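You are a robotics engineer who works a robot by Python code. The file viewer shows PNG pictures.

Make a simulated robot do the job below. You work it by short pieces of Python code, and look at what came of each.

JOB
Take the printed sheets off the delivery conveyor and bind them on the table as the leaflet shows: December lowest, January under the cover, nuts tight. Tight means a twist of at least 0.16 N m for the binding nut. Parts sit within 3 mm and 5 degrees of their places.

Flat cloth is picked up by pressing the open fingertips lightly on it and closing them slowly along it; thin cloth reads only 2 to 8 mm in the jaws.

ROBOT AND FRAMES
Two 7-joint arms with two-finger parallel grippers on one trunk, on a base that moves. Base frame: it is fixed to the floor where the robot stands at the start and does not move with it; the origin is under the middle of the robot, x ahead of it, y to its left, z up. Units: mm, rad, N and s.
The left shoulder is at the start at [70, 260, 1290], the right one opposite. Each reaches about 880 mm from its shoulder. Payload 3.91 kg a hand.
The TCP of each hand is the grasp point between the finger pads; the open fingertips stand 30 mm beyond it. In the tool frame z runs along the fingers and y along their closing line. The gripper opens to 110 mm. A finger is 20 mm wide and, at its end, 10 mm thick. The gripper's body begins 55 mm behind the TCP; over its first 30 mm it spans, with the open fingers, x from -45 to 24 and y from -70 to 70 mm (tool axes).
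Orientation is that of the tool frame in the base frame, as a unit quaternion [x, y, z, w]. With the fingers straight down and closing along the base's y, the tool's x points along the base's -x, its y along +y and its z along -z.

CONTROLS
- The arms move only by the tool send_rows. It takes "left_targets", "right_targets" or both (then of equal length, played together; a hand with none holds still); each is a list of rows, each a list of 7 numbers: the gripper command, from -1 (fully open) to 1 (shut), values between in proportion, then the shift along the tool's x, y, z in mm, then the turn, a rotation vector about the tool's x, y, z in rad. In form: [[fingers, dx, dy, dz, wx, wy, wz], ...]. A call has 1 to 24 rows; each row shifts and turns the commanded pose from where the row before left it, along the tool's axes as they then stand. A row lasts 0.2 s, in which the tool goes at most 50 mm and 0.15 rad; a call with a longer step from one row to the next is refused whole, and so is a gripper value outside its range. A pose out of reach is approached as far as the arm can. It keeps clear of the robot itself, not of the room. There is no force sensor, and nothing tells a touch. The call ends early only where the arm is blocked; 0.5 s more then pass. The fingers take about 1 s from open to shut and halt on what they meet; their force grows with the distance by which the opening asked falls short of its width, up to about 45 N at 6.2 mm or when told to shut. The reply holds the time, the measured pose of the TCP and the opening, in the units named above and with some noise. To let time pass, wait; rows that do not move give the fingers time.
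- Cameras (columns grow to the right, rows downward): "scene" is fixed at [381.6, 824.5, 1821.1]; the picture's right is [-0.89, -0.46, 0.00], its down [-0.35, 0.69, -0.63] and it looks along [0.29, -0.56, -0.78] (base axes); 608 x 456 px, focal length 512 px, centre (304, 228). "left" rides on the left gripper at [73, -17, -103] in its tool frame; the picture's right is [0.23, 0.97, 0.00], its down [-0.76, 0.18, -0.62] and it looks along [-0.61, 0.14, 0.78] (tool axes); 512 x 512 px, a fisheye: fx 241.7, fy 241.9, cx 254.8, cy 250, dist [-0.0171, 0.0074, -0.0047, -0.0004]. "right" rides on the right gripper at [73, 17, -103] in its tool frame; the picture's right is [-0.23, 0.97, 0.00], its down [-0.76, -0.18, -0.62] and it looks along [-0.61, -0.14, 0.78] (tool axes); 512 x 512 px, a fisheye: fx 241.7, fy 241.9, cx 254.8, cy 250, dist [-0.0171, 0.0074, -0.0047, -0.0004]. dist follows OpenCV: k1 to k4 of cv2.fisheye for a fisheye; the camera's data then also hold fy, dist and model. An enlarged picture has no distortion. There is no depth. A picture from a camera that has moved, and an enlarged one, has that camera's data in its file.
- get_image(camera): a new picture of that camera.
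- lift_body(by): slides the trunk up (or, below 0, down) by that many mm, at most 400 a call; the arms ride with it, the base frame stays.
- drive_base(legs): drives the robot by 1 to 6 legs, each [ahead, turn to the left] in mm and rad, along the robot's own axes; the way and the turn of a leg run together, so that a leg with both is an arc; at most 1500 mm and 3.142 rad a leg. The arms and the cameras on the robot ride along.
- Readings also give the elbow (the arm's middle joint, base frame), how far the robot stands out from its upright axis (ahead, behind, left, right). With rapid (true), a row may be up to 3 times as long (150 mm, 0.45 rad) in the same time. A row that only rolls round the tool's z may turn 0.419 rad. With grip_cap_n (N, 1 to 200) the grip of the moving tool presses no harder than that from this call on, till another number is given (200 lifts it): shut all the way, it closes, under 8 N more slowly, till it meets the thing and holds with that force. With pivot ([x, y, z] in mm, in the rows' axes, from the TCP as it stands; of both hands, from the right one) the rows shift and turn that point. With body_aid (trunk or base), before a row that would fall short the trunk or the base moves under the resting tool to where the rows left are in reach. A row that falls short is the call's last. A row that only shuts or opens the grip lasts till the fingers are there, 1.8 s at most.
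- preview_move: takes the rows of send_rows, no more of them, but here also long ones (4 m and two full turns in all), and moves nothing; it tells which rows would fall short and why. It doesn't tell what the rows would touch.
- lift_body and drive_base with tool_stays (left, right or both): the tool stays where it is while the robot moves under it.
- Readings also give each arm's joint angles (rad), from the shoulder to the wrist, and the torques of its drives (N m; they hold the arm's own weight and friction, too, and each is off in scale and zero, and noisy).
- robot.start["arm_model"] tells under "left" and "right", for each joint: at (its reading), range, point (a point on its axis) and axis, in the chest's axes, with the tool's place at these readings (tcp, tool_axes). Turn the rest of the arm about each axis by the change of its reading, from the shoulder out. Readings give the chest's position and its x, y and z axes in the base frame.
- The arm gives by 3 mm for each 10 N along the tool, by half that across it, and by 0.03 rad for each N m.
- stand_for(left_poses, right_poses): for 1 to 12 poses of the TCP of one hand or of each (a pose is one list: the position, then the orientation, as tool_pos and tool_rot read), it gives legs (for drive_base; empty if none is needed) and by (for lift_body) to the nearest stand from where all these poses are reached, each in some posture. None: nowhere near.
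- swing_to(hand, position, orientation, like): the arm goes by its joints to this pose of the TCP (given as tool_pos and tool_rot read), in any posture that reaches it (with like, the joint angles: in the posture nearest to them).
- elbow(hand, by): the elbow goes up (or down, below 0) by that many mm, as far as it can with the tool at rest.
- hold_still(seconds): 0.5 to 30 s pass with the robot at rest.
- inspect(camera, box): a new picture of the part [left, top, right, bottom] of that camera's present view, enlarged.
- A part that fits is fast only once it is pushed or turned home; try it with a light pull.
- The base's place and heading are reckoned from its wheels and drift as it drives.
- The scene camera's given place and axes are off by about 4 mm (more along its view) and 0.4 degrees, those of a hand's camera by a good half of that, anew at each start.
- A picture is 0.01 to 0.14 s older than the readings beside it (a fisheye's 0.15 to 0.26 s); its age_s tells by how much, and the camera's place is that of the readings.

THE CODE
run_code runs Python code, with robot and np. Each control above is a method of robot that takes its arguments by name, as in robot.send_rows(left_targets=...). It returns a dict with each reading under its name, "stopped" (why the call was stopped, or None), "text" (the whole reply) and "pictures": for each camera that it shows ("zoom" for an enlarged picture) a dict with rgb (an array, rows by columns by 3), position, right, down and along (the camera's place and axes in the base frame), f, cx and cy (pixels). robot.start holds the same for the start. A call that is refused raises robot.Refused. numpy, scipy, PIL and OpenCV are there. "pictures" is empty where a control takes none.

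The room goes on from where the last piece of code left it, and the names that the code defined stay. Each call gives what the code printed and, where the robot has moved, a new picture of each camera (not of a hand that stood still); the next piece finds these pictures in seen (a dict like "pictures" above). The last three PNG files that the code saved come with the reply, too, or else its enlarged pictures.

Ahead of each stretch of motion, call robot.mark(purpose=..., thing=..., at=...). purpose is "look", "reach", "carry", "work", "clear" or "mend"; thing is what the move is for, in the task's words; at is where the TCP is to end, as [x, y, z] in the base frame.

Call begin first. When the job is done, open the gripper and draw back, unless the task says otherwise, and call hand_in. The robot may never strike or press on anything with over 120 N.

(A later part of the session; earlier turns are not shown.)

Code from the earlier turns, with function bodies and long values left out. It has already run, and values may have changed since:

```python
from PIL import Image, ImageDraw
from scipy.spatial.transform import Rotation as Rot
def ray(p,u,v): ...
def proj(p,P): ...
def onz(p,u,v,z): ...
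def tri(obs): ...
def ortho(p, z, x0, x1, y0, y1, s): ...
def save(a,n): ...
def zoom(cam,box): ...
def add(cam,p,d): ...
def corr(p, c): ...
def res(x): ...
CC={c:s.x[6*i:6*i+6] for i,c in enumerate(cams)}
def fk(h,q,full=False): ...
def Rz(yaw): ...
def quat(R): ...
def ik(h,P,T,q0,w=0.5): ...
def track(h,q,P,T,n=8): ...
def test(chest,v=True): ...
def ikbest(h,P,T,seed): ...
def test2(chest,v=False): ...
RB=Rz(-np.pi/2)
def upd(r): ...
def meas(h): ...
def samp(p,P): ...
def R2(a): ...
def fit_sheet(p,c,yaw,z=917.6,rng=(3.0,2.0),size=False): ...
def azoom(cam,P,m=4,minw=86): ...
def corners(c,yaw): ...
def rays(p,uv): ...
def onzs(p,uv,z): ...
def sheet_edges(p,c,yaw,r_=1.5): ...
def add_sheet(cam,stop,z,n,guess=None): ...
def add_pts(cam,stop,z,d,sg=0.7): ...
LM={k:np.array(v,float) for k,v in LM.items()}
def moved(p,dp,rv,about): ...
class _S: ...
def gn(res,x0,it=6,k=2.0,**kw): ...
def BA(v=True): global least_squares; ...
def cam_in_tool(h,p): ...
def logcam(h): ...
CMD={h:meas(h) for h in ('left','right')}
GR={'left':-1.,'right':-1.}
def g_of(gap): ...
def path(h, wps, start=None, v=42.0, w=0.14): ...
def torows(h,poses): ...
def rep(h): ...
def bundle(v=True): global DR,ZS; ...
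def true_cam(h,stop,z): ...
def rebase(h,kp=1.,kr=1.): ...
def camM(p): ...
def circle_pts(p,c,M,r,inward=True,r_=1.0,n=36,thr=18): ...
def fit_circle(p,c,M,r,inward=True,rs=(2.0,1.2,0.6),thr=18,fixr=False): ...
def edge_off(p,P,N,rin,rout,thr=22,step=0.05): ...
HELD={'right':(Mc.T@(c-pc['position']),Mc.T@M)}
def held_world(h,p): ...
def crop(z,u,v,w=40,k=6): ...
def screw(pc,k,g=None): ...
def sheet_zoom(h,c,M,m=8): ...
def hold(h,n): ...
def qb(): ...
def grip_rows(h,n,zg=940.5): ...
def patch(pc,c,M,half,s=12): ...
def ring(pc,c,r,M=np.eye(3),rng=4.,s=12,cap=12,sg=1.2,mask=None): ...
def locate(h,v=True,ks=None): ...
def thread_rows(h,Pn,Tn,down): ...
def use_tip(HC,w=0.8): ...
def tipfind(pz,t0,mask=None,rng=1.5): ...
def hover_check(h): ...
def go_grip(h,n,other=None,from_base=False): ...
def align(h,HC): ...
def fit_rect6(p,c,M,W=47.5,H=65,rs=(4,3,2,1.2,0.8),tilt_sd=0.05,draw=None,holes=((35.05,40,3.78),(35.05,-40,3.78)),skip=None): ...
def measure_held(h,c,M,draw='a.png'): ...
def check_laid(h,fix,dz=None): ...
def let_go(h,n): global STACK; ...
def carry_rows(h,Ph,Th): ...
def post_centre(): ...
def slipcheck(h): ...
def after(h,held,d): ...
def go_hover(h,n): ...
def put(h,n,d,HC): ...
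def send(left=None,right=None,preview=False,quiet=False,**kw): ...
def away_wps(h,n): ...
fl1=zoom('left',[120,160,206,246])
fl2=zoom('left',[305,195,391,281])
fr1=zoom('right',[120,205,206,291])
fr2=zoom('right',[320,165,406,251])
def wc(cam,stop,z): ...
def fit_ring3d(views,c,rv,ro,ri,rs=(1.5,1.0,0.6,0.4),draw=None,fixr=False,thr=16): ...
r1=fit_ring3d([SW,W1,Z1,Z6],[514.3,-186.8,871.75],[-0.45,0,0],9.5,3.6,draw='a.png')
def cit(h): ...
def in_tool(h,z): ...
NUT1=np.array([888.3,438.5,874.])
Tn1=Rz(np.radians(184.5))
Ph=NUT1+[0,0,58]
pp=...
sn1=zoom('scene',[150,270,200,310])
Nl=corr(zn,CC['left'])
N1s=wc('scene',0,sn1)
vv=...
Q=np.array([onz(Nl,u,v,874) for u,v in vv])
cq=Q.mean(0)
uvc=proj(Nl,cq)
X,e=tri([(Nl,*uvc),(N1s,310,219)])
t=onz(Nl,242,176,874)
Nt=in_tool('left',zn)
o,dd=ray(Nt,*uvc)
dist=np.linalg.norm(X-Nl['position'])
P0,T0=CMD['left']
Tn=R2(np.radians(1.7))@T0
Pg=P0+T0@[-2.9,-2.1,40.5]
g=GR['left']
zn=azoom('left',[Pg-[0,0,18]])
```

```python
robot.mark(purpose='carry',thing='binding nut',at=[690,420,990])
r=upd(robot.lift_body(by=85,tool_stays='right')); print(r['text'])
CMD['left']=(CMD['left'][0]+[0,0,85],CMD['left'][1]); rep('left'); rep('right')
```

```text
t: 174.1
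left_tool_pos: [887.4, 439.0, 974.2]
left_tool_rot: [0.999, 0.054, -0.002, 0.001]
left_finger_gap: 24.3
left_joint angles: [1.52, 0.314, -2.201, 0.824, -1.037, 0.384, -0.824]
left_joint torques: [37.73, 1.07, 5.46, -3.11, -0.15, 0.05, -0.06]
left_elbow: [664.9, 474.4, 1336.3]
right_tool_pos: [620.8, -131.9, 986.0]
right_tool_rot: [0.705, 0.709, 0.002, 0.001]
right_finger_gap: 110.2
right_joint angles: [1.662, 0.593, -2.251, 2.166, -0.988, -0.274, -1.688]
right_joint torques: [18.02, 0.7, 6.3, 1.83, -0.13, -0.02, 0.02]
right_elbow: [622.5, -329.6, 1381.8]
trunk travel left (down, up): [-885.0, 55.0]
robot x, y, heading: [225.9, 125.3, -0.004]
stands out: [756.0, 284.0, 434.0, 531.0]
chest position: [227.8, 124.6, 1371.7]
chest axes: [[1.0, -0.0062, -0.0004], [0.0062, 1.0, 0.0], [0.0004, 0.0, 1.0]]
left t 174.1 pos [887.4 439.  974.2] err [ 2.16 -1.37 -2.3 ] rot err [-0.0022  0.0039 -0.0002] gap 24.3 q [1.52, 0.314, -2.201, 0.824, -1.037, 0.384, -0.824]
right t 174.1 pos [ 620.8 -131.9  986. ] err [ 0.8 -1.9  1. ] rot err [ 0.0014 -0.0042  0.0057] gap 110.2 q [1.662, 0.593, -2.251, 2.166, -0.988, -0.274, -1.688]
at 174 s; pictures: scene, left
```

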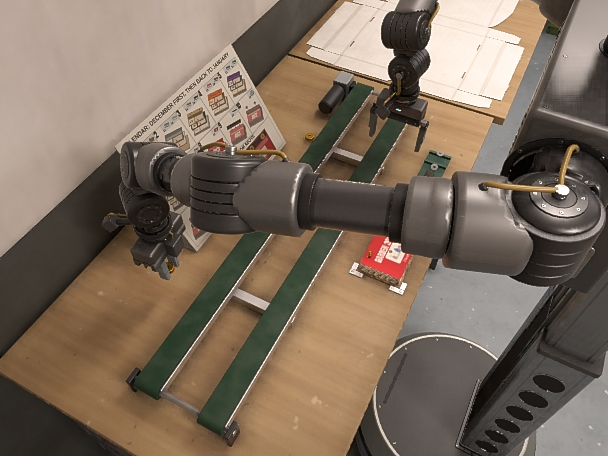

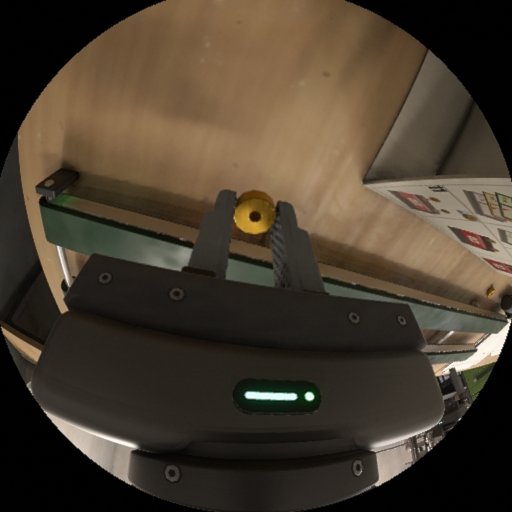

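```python
rebase('right',0.7,0.85)
BAR=np.array([514.65,-89.2,884.4]); Tb=Rz(-np.pi/2+0.0087); Pg=BAR+[0.5,0,21.0]
pp=path('right',[([560,-108,975],Tb,g_of(70),32),(Pg+[4,-2,45],Tb,g_of(46),30),(Pg+[0,0,26],None,g_of(44),20),(Pg+[0,0,8],None,None,12),(Pg,None,None,6)])
robot.mark(purpose='reach',thing='binding bar',at=list(Pg))
send(right=pp,quiet=True); send(right=[(Pg,Tb,1)],grip_cap_n=25)
BH=((0,40,3.55),(0,-40,3.55))
def measure_bar(c,M,draw='a.png'):
    z=azoom('right',c+np.array([[10,65,0],[10,-65,0],[-10,-65,0],[-10,65,0]])@M.T,m=8); pc=corr(z,CC['right'])
    c2,M2,k,e=fit_rect6(pc,c,M,W=10,H=65,draw=draw,holes=BH,skip=lambda l:abs(l[:,1])<14,tilt_sd=0.01); Mc=camM(pc)
    HELD['right']=(Mc.T@(c2-pc['position']),Mc.T@M2); pt=in_tool('right',z)
    print('bar',c2.round(2),Rot.from_matrix(M2).as_rotvec(),k,round(e,3),'in tool',(pt['position']+camM(pt)@HELD['right'][0]).round(2)); return c2,M2
c2,M2=measure_bar(BAR,R2(0.0087))
for sy,nm in ((40,'b.png'),(-40,'c.png')):
    zh=azoom('right',c2+M2@[0,sy,0]); hc,rr,k,e=fit_circle(corr(zh,CC['right']),c2+M2@[0,sy,0],M2,3.6); save(zh['rgb'],nm)
    print('hole',M2.T@(hc-c2),rr,k,e)
```

```text
right t 178.6 pos [514.6 -88.8 904. ] err [-0.55  0.4  -1.4 ] rot err [-0.0014 -0.0014 -0.0045] gap 18.8 q [1.297, 0.457, -2.203, 2.241, -1.089, -0.648, -1.45]
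bar [515.   -90.23 883.01] [-0.018  -0.1474  0.011 ] 99 0.118 in tool [-1.18 -0.55 22.02]
hole [ 0.0835 40.0787 -0.    ] 3.8989907000144806 32 0.08289684040976875
hole [  0.178 -40.545   0.   ] 3.862865496698441 20 0.08188569273001105
at 179 s; pictures: scene, right, a.png, b.png, c.png
```

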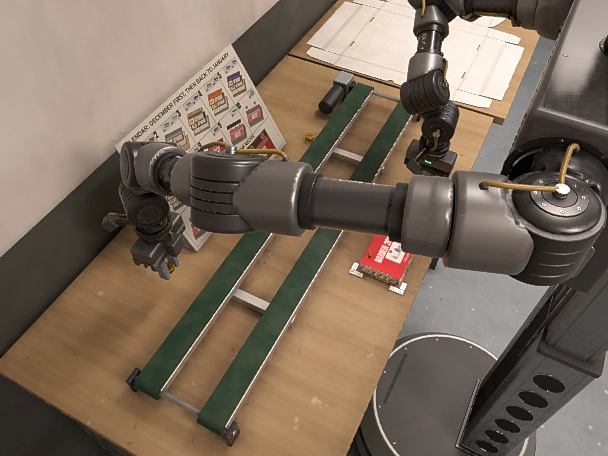

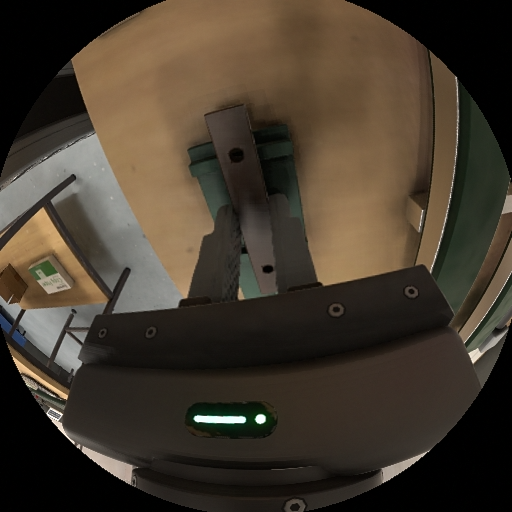

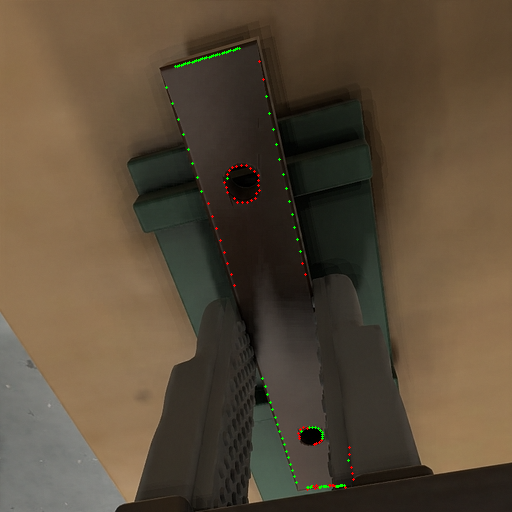

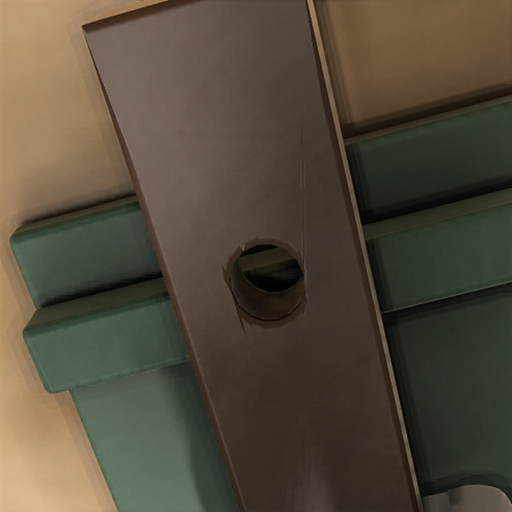

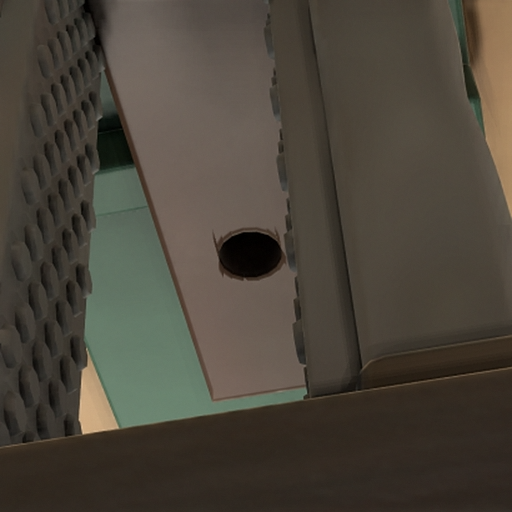

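```python
def bar_by_holes(c,M,draw='a.png'):
    Z=[azoom('right',c+M@[0,sy,0],minw=60) for sy in (40,-40)]; PC=[corr(z,CC['right']) for z in Z]; o=PC[0]['position']; n=M[:,2]
    for it in range(3):
        H=[ring(pc,c+M@[0,sy,0],4.05,M=M,rng=2.0 if it==0 else 0.8,s=20,sg=2,cap=3)[0] for pc,sy in zip(PC,(40,-40))]
        k=80/np.linalg.norm(H[0]-H[1]); H=[o+(x-o)*k for x in H]; c=(H[0]+H[1])/2; y=(H[0]-H[1])/80; M=np.c_[np.cross(y,n),y,n]
    ims=[]; a=np.linspace(0,6.28,30)
    for pc,x in zip(PC,H):
        I=Image.fromarray(np.clip(pc['rgb']*1.7,0,255).astype(np.uint8)); dr=ImageDraw.Draw(I)
        for u,v in proj(pc,x+4.05*np.c_[np.cos(a),np.sin(a),0*a]@M.T): dr.point([u,v],fill='lime')
        ims.append(np.array(I.crop((128,128,384,384)).resize((512,512))))
    save(np.hstack(ims),draw); pc=PC[0]; Mc=camM(pc)
    HELD['right']=(Mc.T@(c-pc['position']),Mc.T@M); pt=in_tool('right',Z[0])
    print('bar',c.round(2),Rot.from_matrix(M).as_rotvec(),'in tool',(pt['position']+camM(pt)@HELD['right'][0]).round(2),Rot.from_matrix(camM(pt)@HELD['right'][1]@RB).as_rotvec()); return c,M
c2,M2=bar_by_holes(np.array([515.,-90,884]),R2(0.0087))
```

```text
bar [515.51 -88.84 886.09] [0.     0.     0.0044] in tool [ 0.21 -0.04 18.94] [0.0006 0.0006 0.0006]
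at 179 s; pictures: a.png
```

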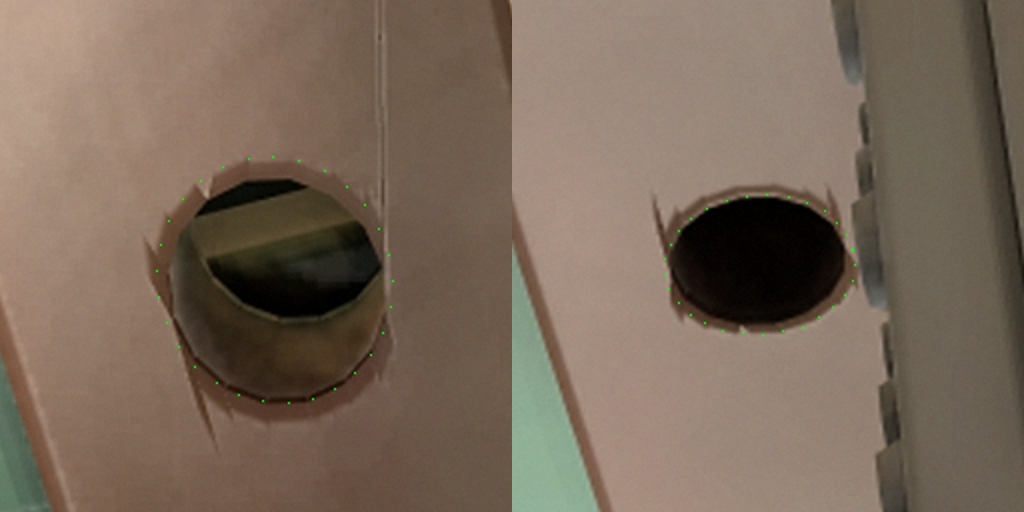

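```python
c=np.array([515.,-90,884]); M=R2(0.0087)
ZB=[azoom('right',c+M@[0,sy,0],minw=60) for sy in (40,-40)]; PC=[corr(z,CC['right']) for z in ZB]; o=PC[0]['position']
H=[onz(PC[0],266.7,273.0,884),onz(PC[1],251,257.6,884)]; k=80/np.linalg.norm(H[0]-H[1]); H=[o+(x-o)*k for x in H]
c=(H[0]+H[1])/2; y=(H[0]-H[1])/80; M=np.c_[np.cross(y,[0,0,1]),y,[0,0,1]]; Mc=camM(PC[0]); HELD['right']=(Mc.T@(c-o),Mc.T@M)
pt=in_tool('right',ZB[0]); bt=pt['position']+camM(pt)@HELD['right'][0]; print(c,Rot.from_matrix(M).as_rotvec(),'in tool',bt)
print('inner radius',np.linalg.norm(onz(PC[0],128+86,128+145,c[2]-.5)-onz(PC[0],128+193,128+145,c[2]-.5))/2)
BARREF=[z['rgb'].copy() for z in ZB]; BARUV=[proj(pc,x) for pc,x in zip(PC,H)]
pm=(LM['tL']+LM['tR'])/2; dv=LM['tL']-LM['tR']; YB=np.arctan2(-dv[0],dv[1]); print(pm,YB)
Th=Rz(-np.pi/2+YB); Ph=pm+[0,0,10+4.5]-Th@bt+[0.3,0,1.0]; P0=CMD['right'][0]
pp=path('right',[(P0+[0,0,18],None,1,14),(P0+[6,22,58],None,1,30),(Ph+[-5,-30,28],Th,1),(Ph+[-1,-6,24],None,1,22)])+[(Ph+[0,0,z],Th,1) for z in (18,11.5,6.5,3.5,1.5,0)]
robot.mark(purpose='carry',thing='binding bar',at=[pm[0],pm[1],923])
send(right=pp,quiet=True); upd(robot.hold_still(seconds=0.5)); rep('right')
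p=robot.get_image(camera='right')['pictures']['right']; cw,Mw=held_world('right',p)
Z=[azoom('right',cw+Mw@[0,sy,0],minw=60) for sy in (40,-40)]
ims=[]
for z,sy in zip(Z,(40,-40)):
    I=Image.fromarray(np.clip(z['rgb']*1.7,0,255).astype(np.uint8)); dr=ImageDraw.Draw(I); a=np.linspace(0,6.28,30)
    for u,v in proj(corr(z,CC['right']),cw+(np.array([0,sy,0])+4.2*np.c_[np.cos(a),np.sin(a),0*a])@Mw.T): dr.point([u,v],fill='lime')
    ims.append(np.array(I.crop((128,128,384,384)).resize((512,512))))
save(np.hstack(ims),'a.png')
```

```text
[515.374  -89.3613 885.0853] [0.     0.     0.0041] in tool [-0.3079 -0.1711 19.9449]
inner radius 3.726740774487993
[547.9575 136.48   912.7   ] 0.012061915004111842
right t 182.4 pos [548.6 136.2 950.1] err [ 0.18 -0.59  1.96] rot err [-0.0014 -0.0014 -0.0078] gap 18.8 q [1.396, -0.155, -2.028, 1.888, -1.213, -0.297, -1.124]
at 182 s; pictures: scene, right, a.png
```

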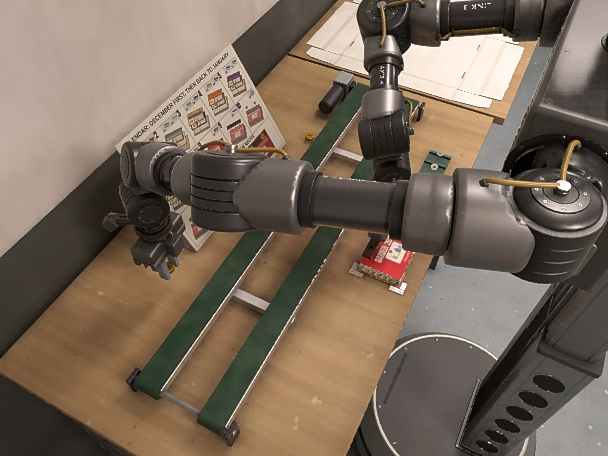

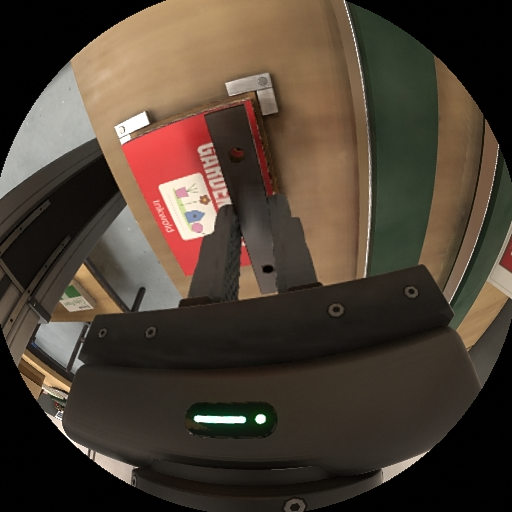

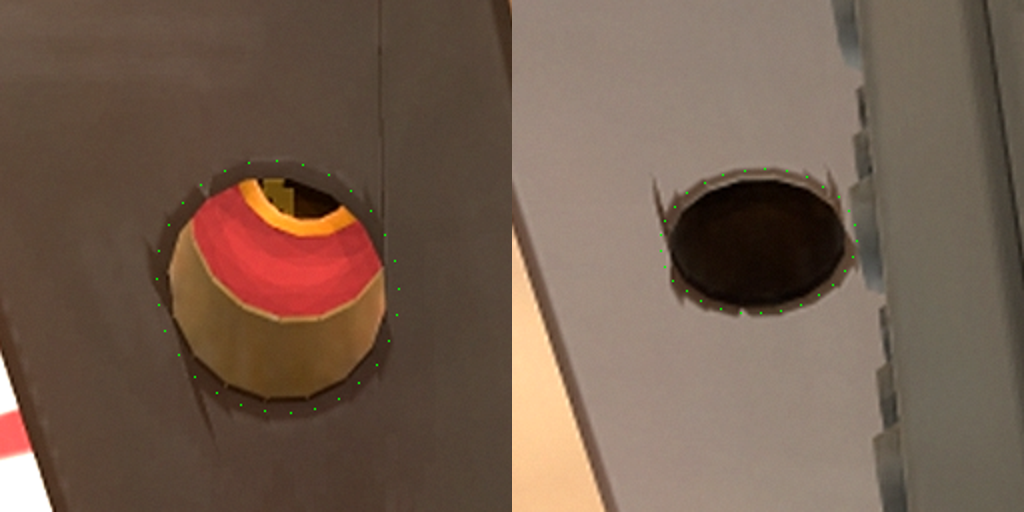

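```python
def bar_check():
    p=robot.get_image(camera='right')['pictures']['right']; fix,im=locate('right'); pt=fix(p); Mc=camM(pt)
    c=pt['position']+Mc@HELD['right'][0]; M=Mc@HELD['right'][1]; cw,Mw=held_world('right',p)
    zh=azoom('right',cw+Mw@[0,40,0],minw=44); pz=fix(zh); hc=c+M@[0,40,0]
    def mask(P):
        o=pz['position']; D=P-o; m=1
        for dz in (-.5,-9.5):
            Q=o+D*((hc[2]+dz-o[2])/D[...,2])[...,None]; m=m*(np.linalg.norm((Q-hc)[...,:2],axis=-1)<3.4)
        return m
    t,sc=tipfind(pz,LM['tL'],mask); print('tip seen',(t-LM['tL']).round(2),round(sc,1))
    a=np.linspace(0,6.28,24); I=Image.fromarray(np.clip(zh['rgb']*1.3,0,255).astype(np.uint8)); dr=ImageDraw.Draw(I)
    for cc,col in ((LM['tL'],'cyan'),(t,'lime')):
        for u,v_ in proj(pz,cc+1.98*np.c_[np.cos(a),np.sin(a),0*a]): dr.point([u,v_],fill=col)
    save(np.hstack([np.array(I.crop((128,128,384,384)).resize((512,512))),im]),'b.png')
    eL=c+M@[0,40,-10]-LM['tL']; eR=c+M@[0,-40,-10]-LM['tR']; print('hole-post L',eL.round(2),'R',eR.round(2),Rot.from_matrix(M).as_rotvec())
    return c,M,eL,eR,t-LM['tL'],sc
HC=bar_check()
```

```text
sFL [-0.17 -0.42  0.  ] 8.2; sNL [-0.5  -0.58  0.  ] 13.8; camera fix [ 0.1489  0.4037 -0.4634  0.0002 -0.0002 -0.0013]
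tip seen [-0.15  0.05  0.  ] 16.6
hole-post L [-0.31  0.01  5.92] R [-1.04  0.01  5.9 ] [0.0002 0.0005 0.003 ]
at 182 s; pictures: b.png
```

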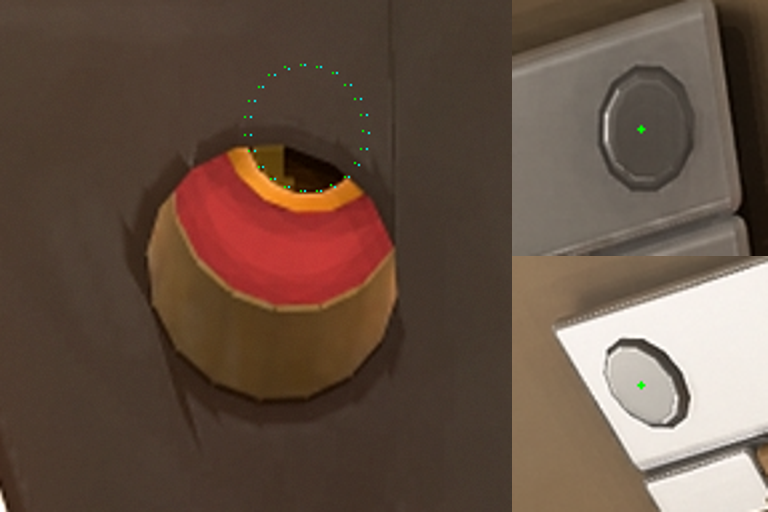

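```python
P0,T0=CMD['right']; Tn=R2(0.007)@T0; Pn=P0+[0.45,0,0]
send(right=[(Pn-[0,0,z],Tn,1) for z in (1,3,5,6.7,8.5,11,15,20,24,26.2)])
p=robot.get_image(camera='right')['pictures']['right']; cw,Mw=held_world('right',p)
Z=[azoom('right',cw+Mw@[0,sy,0],minw=60) for sy in (40,-40)]
ims=[]
for z,sy in zip(Z,(40,-40)):
    I=Image.fromarray(np.clip(z['rgb']*1.4,0,255).astype(np.uint8)); dr=ImageDraw.Draw(I); a=np.linspace(0,6.28,30)
    for u,v in proj(corr(z,CC['right']),cw+(np.array([0,sy,0])+4.2*np.c_[np.cos(a),np.sin(a),0*a])@Mw.T): dr.point([u,v],fill='lime')
    ims.append(np.array(I))
save(np.hstack(ims),'a.png'); print(cw)
```

```text
right t 184.8 pos [549.7 137.  928.1] err [0.83 0.21 6.16] rot err [-0.0042 -0.0015 -0.0049] gap 18.8 q [1.353, -0.159, -2.061, 1.824, -1.185, -0.318, -1.187]
[547.4131 137.8239 906.6301]
at 185 s; pictures: scene, right, a.png
```

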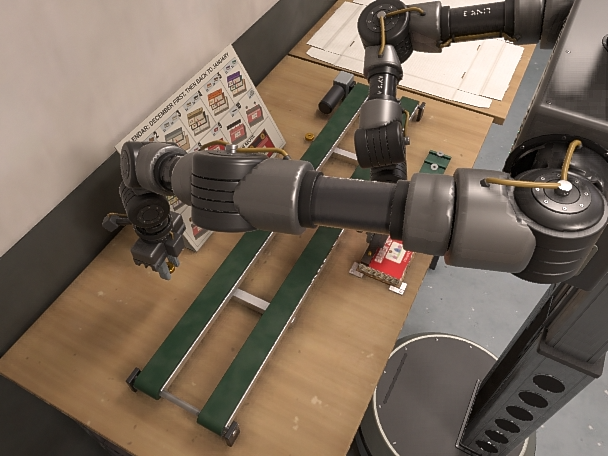

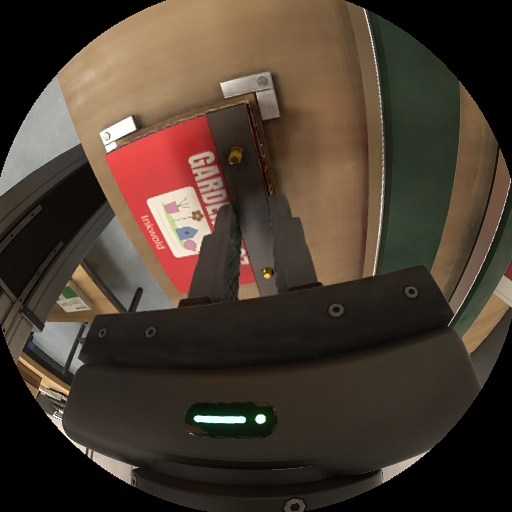

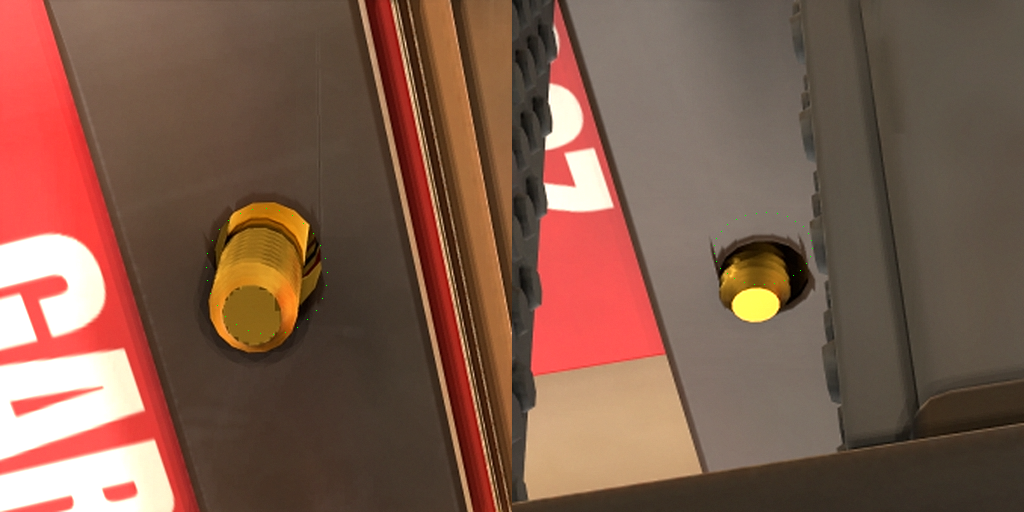

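```python
robot.mark(purpose='clear',thing='binding bar',at=list(CMD['right'][0]))
send(right=[(*CMD['right'],g_of(44))],quiet=True); upd(robot.hold_still(seconds=0.5)); rep('right')
fix,_=locate('right')
Z=[azoom('right',LM[k]-[0,0,8],minw=60) for k in ('tL','tR')]; ims=[]
for z,k in zip(Z,('tL','tR')):
    pz=fix(z); t,sc=tipfind(pz,LM[k]); print(k,(t-LM[k]).round(2),round(sc,1))
    I=Image.fromarray(np.clip(z['rgb']*1.3,0,255).astype(np.uint8)); dr=ImageDraw.Draw(I); a=np.linspace(0,6.28,30)
    for u,v in proj(pz,np.r_[t[:2],902]+4.2*np.c_[np.cos(a),np.sin(a),0*a]): dr.point([u,v],fill='lime')
    ims.append(np.array(I))
save(np.hstack(ims),'a.png'); print(fix(Z[0])['position'])
z=zoom('scene',[340,225,420,290]); save(z['rgb'],'b.png')
```

```text
right t 186.2 pos [549.2 136.9 923.3] err [0.33 0.11 1.36] rot err [ 0.0014  0.0043 -0.0021] gap 43.7 q [1.346, -0.152, -2.063, 1.822, -1.175, -0.325, -1.199]
sFL [ 0.   -1.25  0.  ] 7.9; sNL [-0.83 -1.25  0.  ] 13.5; camera fix [ 0.0057  1.2024 -1.0435  0.0004 -0.0003  0.    ]
tL [-0.05 -0.1   0.  ] 45.6
tR [-0.3  -0.15  0.  ] 59.6
[ 564.9203  208.3873 1023.278 ]
at 186 s; pictures: scene, right, a.png, b.png
```

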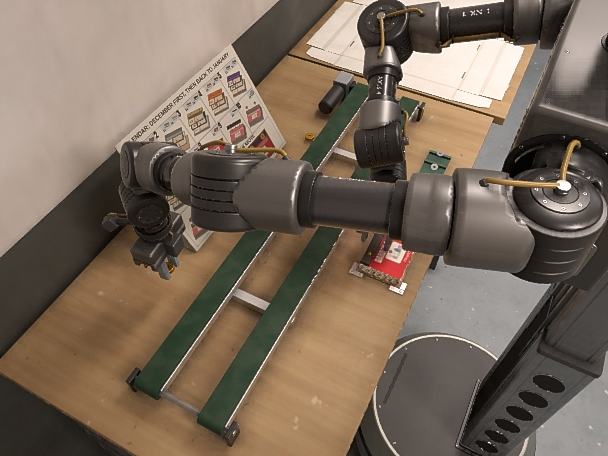

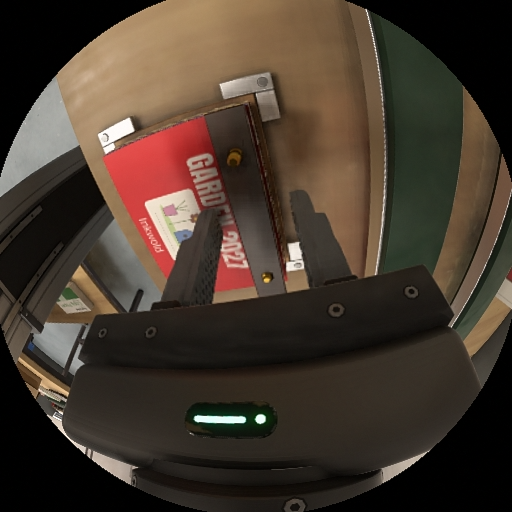

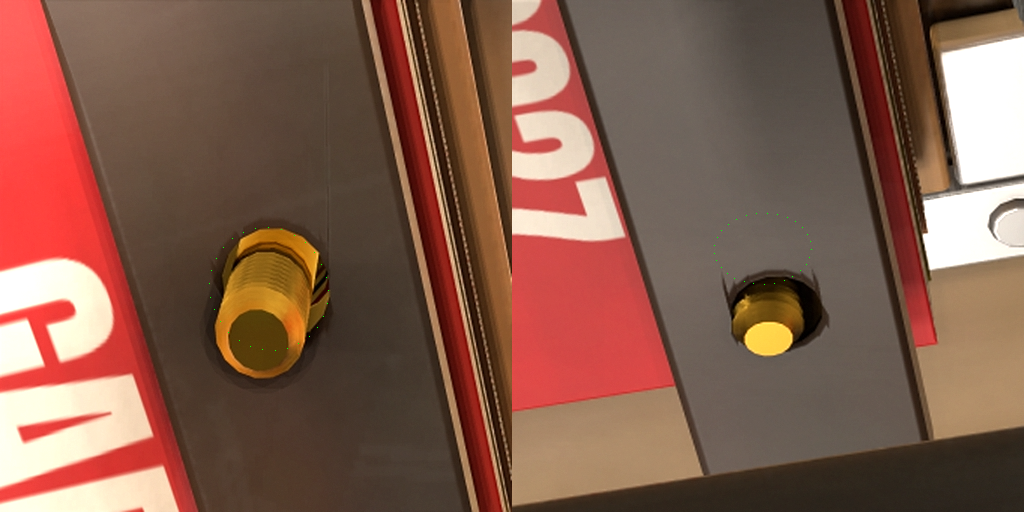

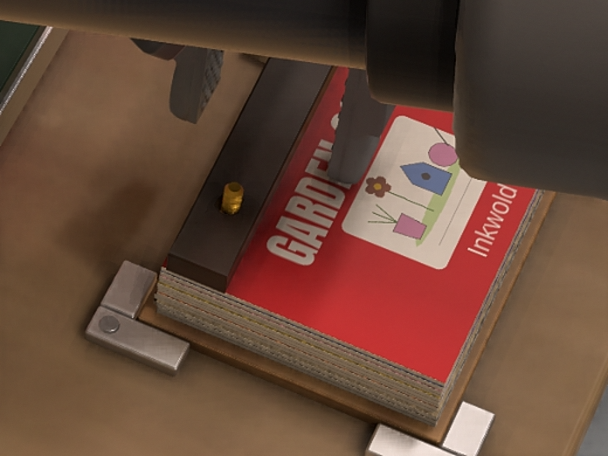

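```python
LM['tL']=LM['tL']+[-.05,-.1,0]; LM['tR']=LM['tR']+[-.3,-.15,0]
p=robot.get_image(camera='right')['pictures']['right']; pt=fix(p); Mc=camM(pt)
c=pt['position']+Mc@HELD['right'][0]; M=Mc@HELD['right'][1]
print('bar as the closed hand would hold it',c,Rot.from_matrix(M).as_rotvec(),'L',c+M@[0,40,0]-LM['tL'],'R',c+M@[0,-40,0]-LM['tR'])
pL,pR=fix(Z[0]),fix(Z[1])
for zL in (902,902.7):
    hL=onz(pL,272,286,zL)
    for zR in (906,907,908,909): 
        hR=onz(pR,776-512,306,zR); print(zL,zR,(hL-LM['tL']).round(2),(hR-LM['tR']).round(2),np.linalg.norm(hL-hR).round(2))
```

```text
bar as the closed hand would hold it [549.1854 137.1493 903.3711] [0.0044 0.0029 0.0119] L [ 1.2863  0.7661 -9.1529] R [ 1.5196  0.8225 -9.5048]
902 906 [  0.29   0.25 -10.7 ] [ 0.39 -3.05 -6.7 ] 83.45
902 907 [  0.29   0.25 -10.7 ] [ 0.53 -2.07 -5.7 ] 82.53
902 908 [  0.29   0.25 -10.7 ] [ 0.67 -1.09 -4.7 ] 81.62
902 909 [  0.29   0.25 -10.7 ] [ 0.81 -0.11 -3.7 ] 80.72
902.7 906 [  0.39   0.43 -10.  ] [ 0.39 -3.05 -6.7 ] 83.6
902.7 907 [  0.39   0.43 -10.  ] [ 0.53 -2.07 -5.7 ] 82.67
902.7 908 [  0.39   0.43 -10.  ] [ 0.67 -1.09 -4.7 ] 81.75
902.7 909 [  0.39   0.43 -10.  ] [ 0.81 -0.11 -3.7 ] 80.84
at 186 s; pictures: none, as the robot has not moved
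```

```python
def hand_vs_posts():
    fix,_=locate('right',False); p=robot.get_image(camera='right')['pictures']['right']; pt=fix(p); Mc=camM(pt)
    c=pt['position']+Mc@HELD['right'][0]; M=Mc@HELD['right'][1]
    eL=c+M@[0,40,0]-LM['tL']; eR=c+M@[0,-40,0]-LM['tR']; print('L',eL.round(2),'R',eR.round(2)); return fix,eL,eR
def bar_view(fix):
    Z=[azoom('right',LM[k]-[0,0,8],minw=60) for k in ('tL','tR')]; ims=[]
    for z,k in zip(Z,('tL','tR')):
        pz=fix(z); t,sc=tipfind(pz,LM[k]); print(k,(t-LM[k]).round(2),round(sc,1))
        I=Image.fromarray(np.clip(z['rgb']*1.3,0,255).astype(np.uint8)); dr=ImageDraw.Draw(I); a=np.linspace(0,6.28,30)
        for u,v in proj(pz,np.r_[t[:2],902]+4.2*np.c_[np.cos(a),np.sin(a),0*a]): dr.ellipse([u-1,v-1,u+1,v+1],fill='lime')
        ims.append(np.array(I))
    save(np.hstack(ims),'a.png')
P0,T0=CMD['right']; Pn=P0+[-1.4,0,0]
robot.mark(purpose='mend',thing='binding bar',at=list(Pn))
send(right=[(Pn,T0,g_of(28))]*3,quiet=True); upd(robot.hold_still(seconds=0.5))
fix,eL,eR=hand_vs_posts()
if abs(eR[0])<0.45:
    send(right=[(Pn,T0,1)],grip_cap_n=10); send(right=[(Pn,T0,g_of(40))]); fix,eL,eR=hand_vs_posts()
bar_view(fix)
```

```text
L [ 0.21  0.4  -9.6 ] R [ 0.45  0.46 -9.72]
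tL [0.   0.25 0.  ] 43.4
tR [0.05 0.05 0.  ] 59.0
at 188 s; pictures: scene, right, a.png
```

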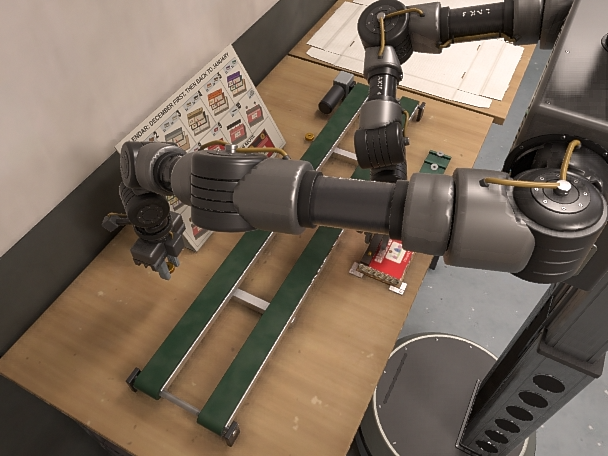

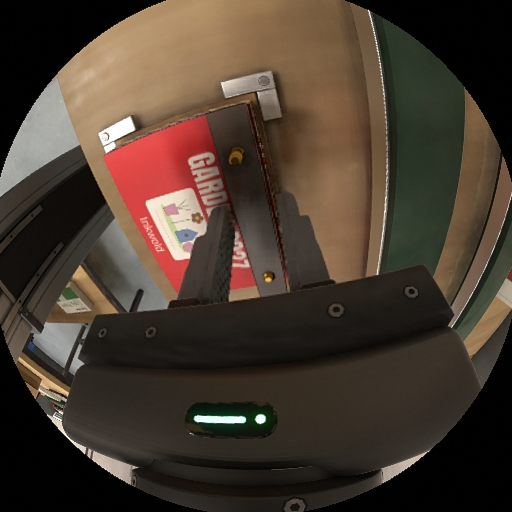

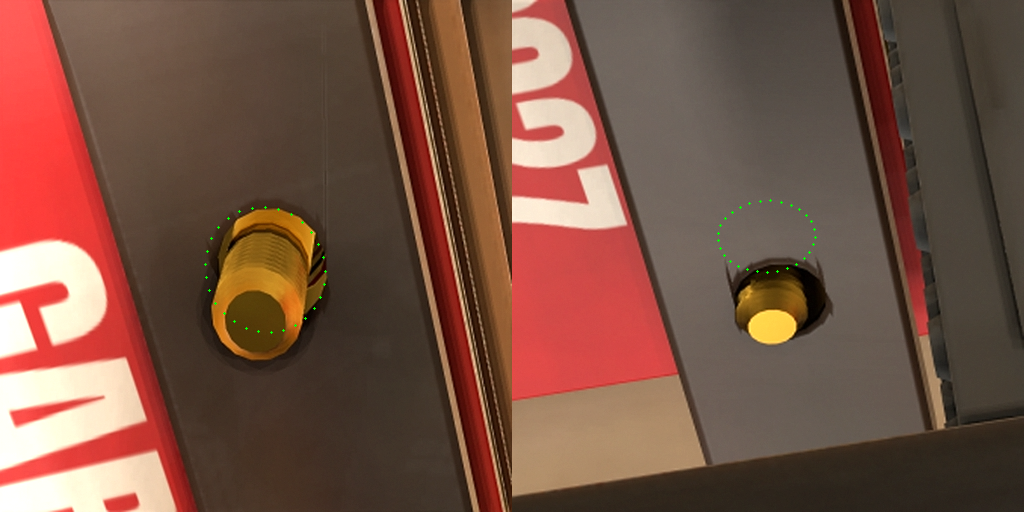

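```python
P0,T0=CMD['right']; Pn=P0+[-0.45,0,0]
send(right=[(Pn,T0,GR['right']),(Pn,T0,1)],grip_cap_n=10)
fix,eL,eR=hand_vs_posts(); bar_view(fix); import shutil; shutil.copy('a.png','b.png')
send(right=[(Pn,T0,g_of(40))]); fix,eL,eR=hand_vs_posts(); bar_view(fix)
```

```text
right t 188.9 pos [549.8 135.4 923.7] err [ 2.78 -1.39  1.76] rot err [ 0.0013  0.0071 -0.0049] gap 19.4 q [1.344, -0.152, -2.063, 1.824, -1.175, -0.326, -1.196]
L [ -1.17  -0.08 -10.53] R [ -1.11  -0.03 -10.6 ]
tL [-0.45  0.35  0.  ] 41.4
tR [-0.6  0.8  0. ] 61.0
right t 189.7 pos [548.3 136.2 923.3] err [ 1.28 -0.59  1.36] rot err [ 0.0013  0.0071 -0.0049] gap 40.2 q [1.344, -0.15, -2.065, 1.826, -1.175, -0.326, -1.194]
L [-0.62 -0.01 -9.82] R [ -0.45   0.05 -10.03]
tL [0.05 0.25 0.  ] 49.9
tR [0.05 0.35 0.  ] 57.3
at 190 s; pictures: scene, right, b.png, a.png
```

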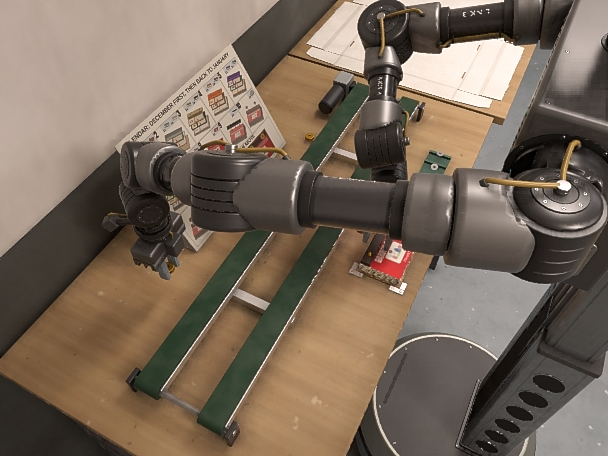

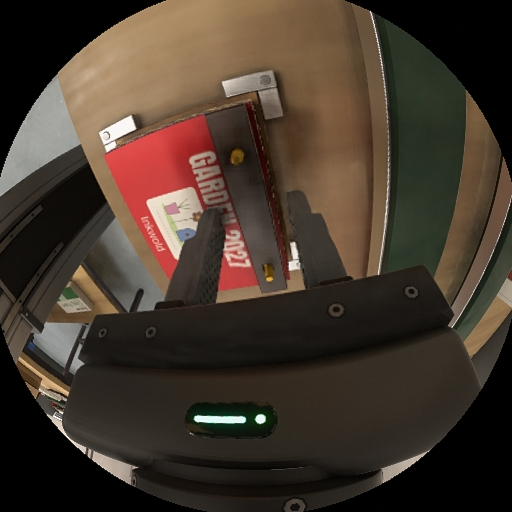

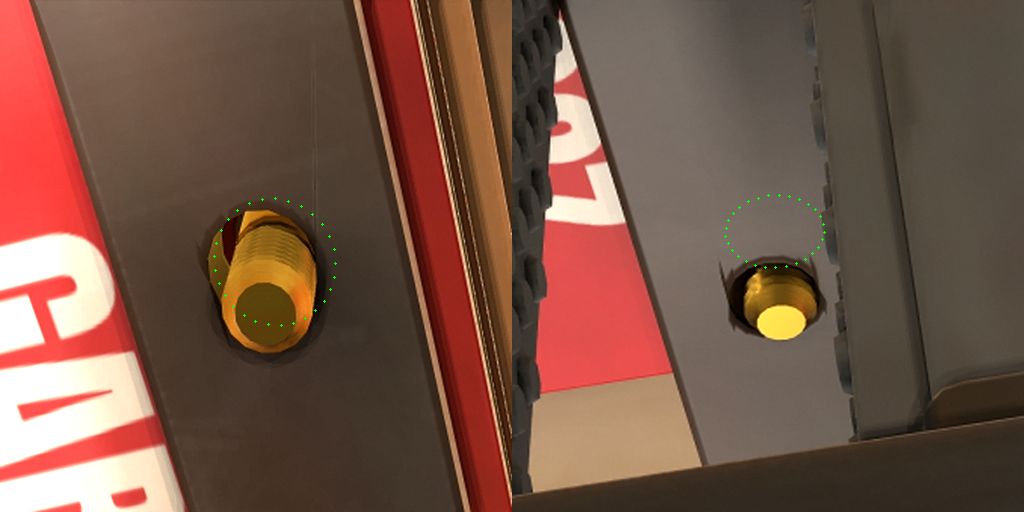

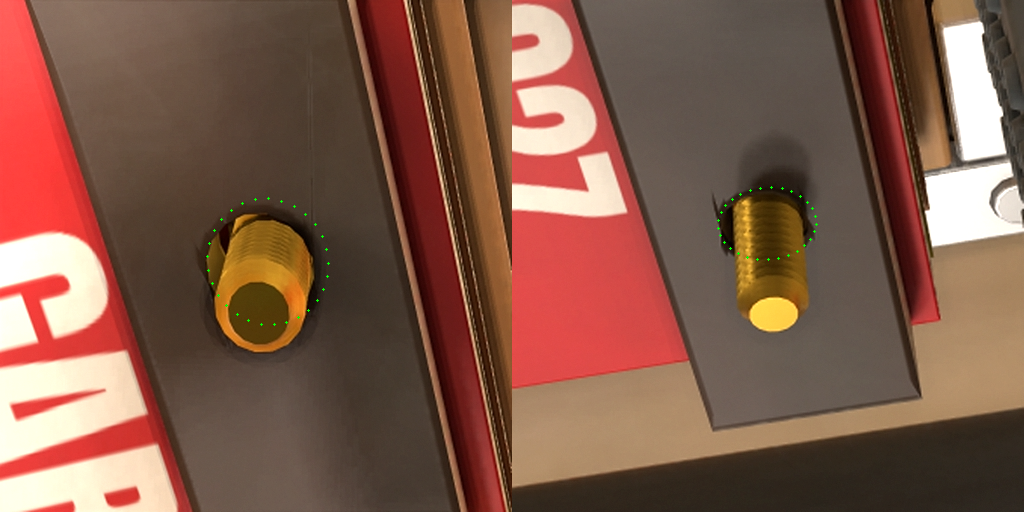

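```python
LM['tL']=LM['tL']+[0,.25,0]; LM['tR']=LM['tR']+[0,.2,0]
WA1=np.array([514.3,-186.7,871.74]); MW1=r1[1]
P0,T0=CMD['right']; Tw=Rz(-np.pi/2+0.005); Ph=np.array([514.3,-181.0,909.5])
pp=path('right',[(P0+[0,0,30],None,None,18),(P0+[-5,-40,42],None,None),(Ph+[2,30,40],Tw,g_of(34)),(Ph+[0,6,28],None,None,25)])+[(Ph+[0,0,z],Tw,g_of(34)) for z in (18,10,5,2,0)]
robot.mark(purpose='reach',thing='washer',at=[514.3,-181,895])
send(right=pp,quiet=True); upd(robot.hold_still(seconds=0.5)); rep('right')
zw=azoom('right',[WA1],minw=86); save(zw['rgb'],'b.png'); pc=corr(zw,CC['right'])
c0,sc=ring(pc,WA1,8.98,M=MW1,rng=4,s=10); print(c0-WA1,sc)
rr=fit_ring3d([pc],c0,Rot.from_matrix(MW1).as_rotvec(),8.98,3.53,fixr=True,draw='a.png'); print(rr[0],rr[1][:,2],rr[2:])
pt=in_tool('right',zw); o,dd=ray(pt,*proj(pc,rr[0])); print('in tool',o+dd*np.linalg.norm(rr[0]-pc['position']), 'by known height',o+dd*np.linalg.norm(onz(pc,*proj(pc,rr[0]),WA1[2])-pc['position']), onz(pc,*proj(pc,rr[0]),WA1[2])-WA1)
```

```text
right t 193.7 pos [ 513.  -180.7  912.1] err [-1.3  0.3  2.6] rot err [ 0.0042 -0.0014  0.0007] gap 33.6 q [1.29, 0.829, -2.155, 2.279, -1.026, -0.642, -1.829]
[-0.1001 -1.595   0.8343] 11.699800926367477
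[ 514.2342 -188.249   872.6595] [0.012  0.4658 0.8848] (np.float64(8.979921047460248), np.float64(3.530201536398519), 0.016976301980726305)
in tool [-6.7572  1.2337 39.5609] by known height [-7.2704  1.1351 40.4779] [-0.1585 -2.0589  0.    ]
at 194 s; pictures: scene, right, b.png, a.png
```

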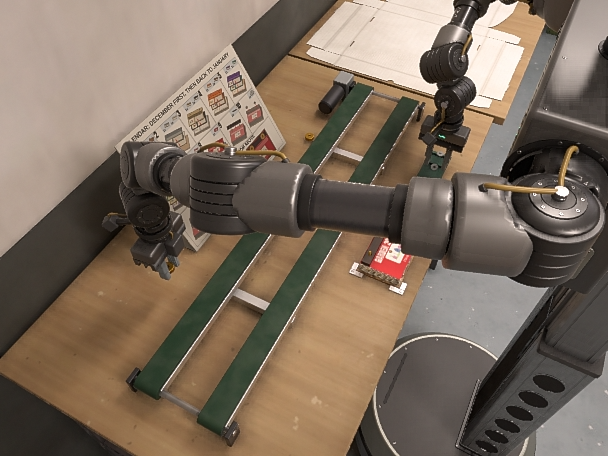

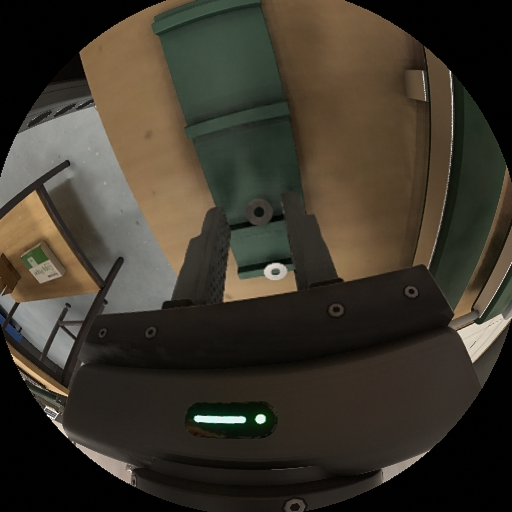

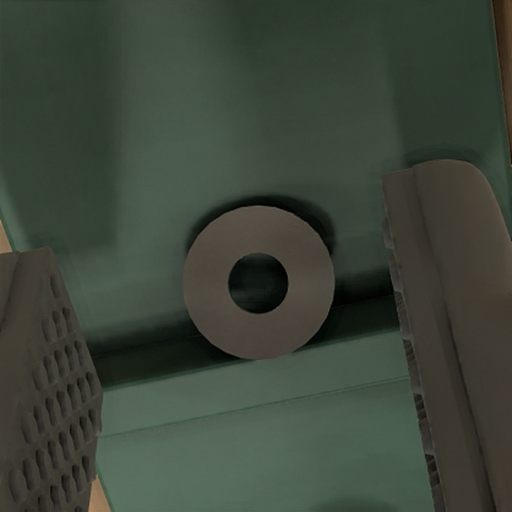

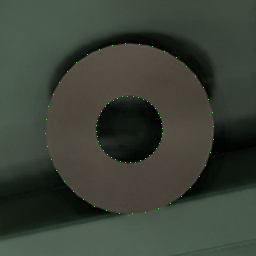

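```python
P0,T0=CMD['right']; Pg=P0+T0@[-2.4,1.2,16.0]; g=GR['right']
send(right=[(Pg+[0,0,z],T0,g) for z in (13,8,4,1.5,0)],quiet=True)
send(right=[(Pg,T0,1)],grip_cap_n=10)
def measure_washer(c,M,draw='a.png',rng=3):
    z=azoom('right',[c],minw=60); pc=corr(z,CC['right']); c0,sc=ring(pc,c,3.53,M=M,rng=rng,s=10)
    rr=fit_ring3d([pc],c0,Rot.from_matrix(M).as_rotvec(),8.98,3.53,rs=(1.0,.6,.4,.3),fixr=True,draw=draw); Mc=camM(pc)
    HELD['right']=(Mc.T@(rr[0]-pc['position']),Mc.T@rr[1]); pt=in_tool('right',z)
    print('washer',rr[0].round(2),rr[1][:,2].round(3),round(rr[4],3),'in tool',(pt['position']+camM(pt)@HELD['right'][0]).round(2),(camM(pt)@HELD['right'][1])[:,2].round(3)); save(z['rgb'],'b.png'); return rr[0],rr[1]
cw,Mw=measure_washer(WA1+[0,-1,0],MW1)
```

```text
right t 196.4 pos [ 515.  -182.4  895.1] err [-0.51  0.99  1.6 ] rot err [ 0.     0.    -0.005] gap 17.6 q [1.246, 0.831, -2.149, 2.225, -0.99, -0.651, -1.885]
washer [ 514.14 -187.9   871.95] [0.007 0.48  0.877] 0.025 in tool [-4.35 -0.33 22.82] [ 0.479  0.006 -0.878]
at 196 s; pictures: scene, right, a.png, b.png
```

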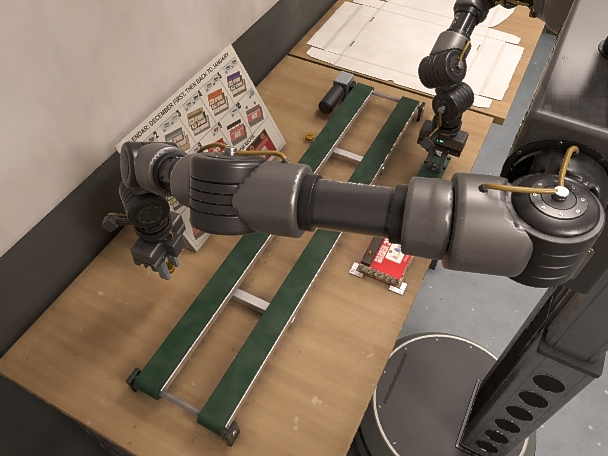

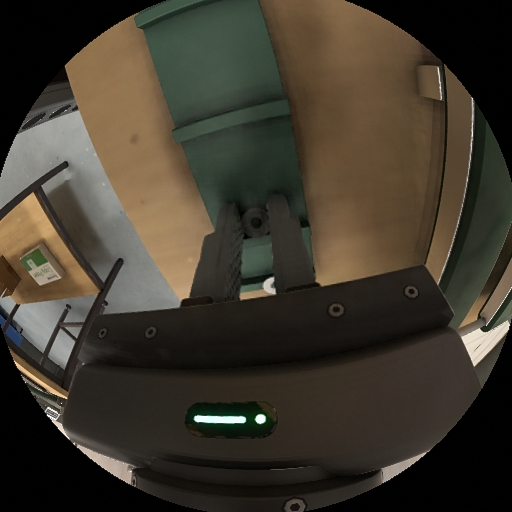

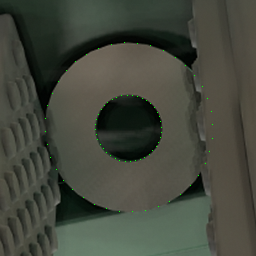

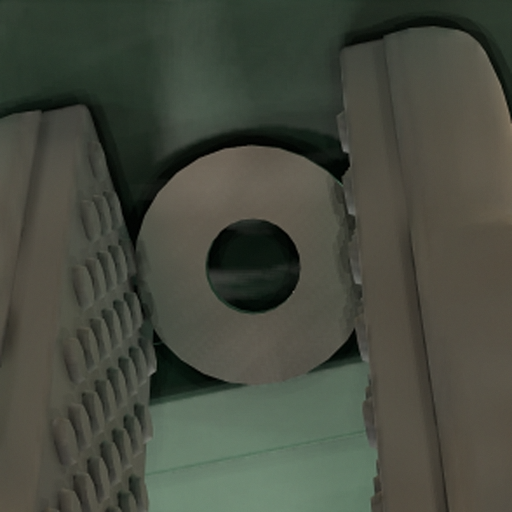

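```python
pt=in_tool('right',dict(f=1,cx=0,cy=0)); wt=pt['position']+camM(pt)@HELD['right'][0]
P0,T0=CMD['right']; Tt=Rot.from_rotvec([0.49,0,0]).as_matrix()@T0
Ph=LM['tR']+[0,0,1.8+4.0]-Tt@wt+[0,-0.3,-1.0]
pp=path('right',[(P0+[0,0,16],None,1,12),(P0+[6,25,55],None,1,30),(Ph+[-4,-35,30],Tt,1),(Ph+[-1,-7,24],None,1,22)])+[(Ph+[0,0,z],Tt,1) for z in (18,11.5,6.5,3.5,1.5,0)]
robot.mark(purpose='carry',thing='washer',at=list(Ph-[0,0,9]))
send(right=pp,quiet=True); upd(robot.hold_still(seconds=0.5)); rep('right')
def washer_check(k,ks):
    p=robot.get_image(camera='right')['pictures']['right']; cw,Mw=held_world('right',p); measure_washer(cw,Mw,rng=2)
    fix,im=locate('right',ks=ks); pt=fix(p); Mc=camM(pt); c=pt['position']+Mc@HELD['right'][0]; M=Mc@HELD['right'][1]
    zh=azoom('right',[cw],minw=44); pz=fix(zh)
    def mask(P):
        o=pz['position']; D=P-o; m=1
        for dz in (0,-1.8):
            Q=o+D*((c[2]+dz-o[2])/D[...,2])[...,None]; m=m*(np.linalg.norm((Q-c)[...,:2],axis=-1)<3.25)
        return m
    t,sc=tipfind(pz,LM[k],mask); print('tip seen',(t-LM[k]).round(2),round(sc,1))
    a=np.linspace(0,6.28,24); I=Image.fromarray(np.clip(zh['rgb']*1.3,0,255).astype(np.uint8)); dr=ImageDraw.Draw(I)
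    for cc,col in ((LM[k],'cyan'),(t,'lime')):
        for u,v_ in proj(pz,cc+1.98*np.c_[np.cos(a),np.sin(a),0*a]): dr.point([u,v_],fill=col)
    save(np.hstack([np.array(I.crop((128,128,384,384)).resize((512,512))),im]),'c.png')
    e=c-1.8*M[:,2]-t; print('washer underside - tip',e.round(2),'normal',M[:,2].round(3)); return c,M,e,t,sc
WC=washer_check('tR',('sFL','sNL','sNR'))
```

```text
right t 200.4 pos [549.7  89.1 941.7] err [ 1.25 -0.23  2.02] rot err [-0.0028 -0.0011 -0.0082] gap 17.3 q [1.169, 0.412, -1.895, 2.129, -0.773, -0.56, -1.745]
washer [548.94  95.33 920.48] [-0.036  0.024  0.999] 0.036 in tool [-4.32 -0.25 22.82] [ 0.489 -0.034 -0.871]
sFL [ 1.5  -0.33  0.  ] 10.4; sNL [-2.   -0.83  0.  ] 4.3; sNR [ 0.08 -1.92  0.  ] 12.3; camera fix [-1.0361  1.3262 -2.0249  0.0002  0.0005 -0.0011]
tip seen [0. 0. 0.] 31.0
washer underside - tip [-0.26  0.13  3.97] normal [-0.035  0.024  0.999]
at 200 s; pictures: scene, right, a.png, b.png, c.png
```

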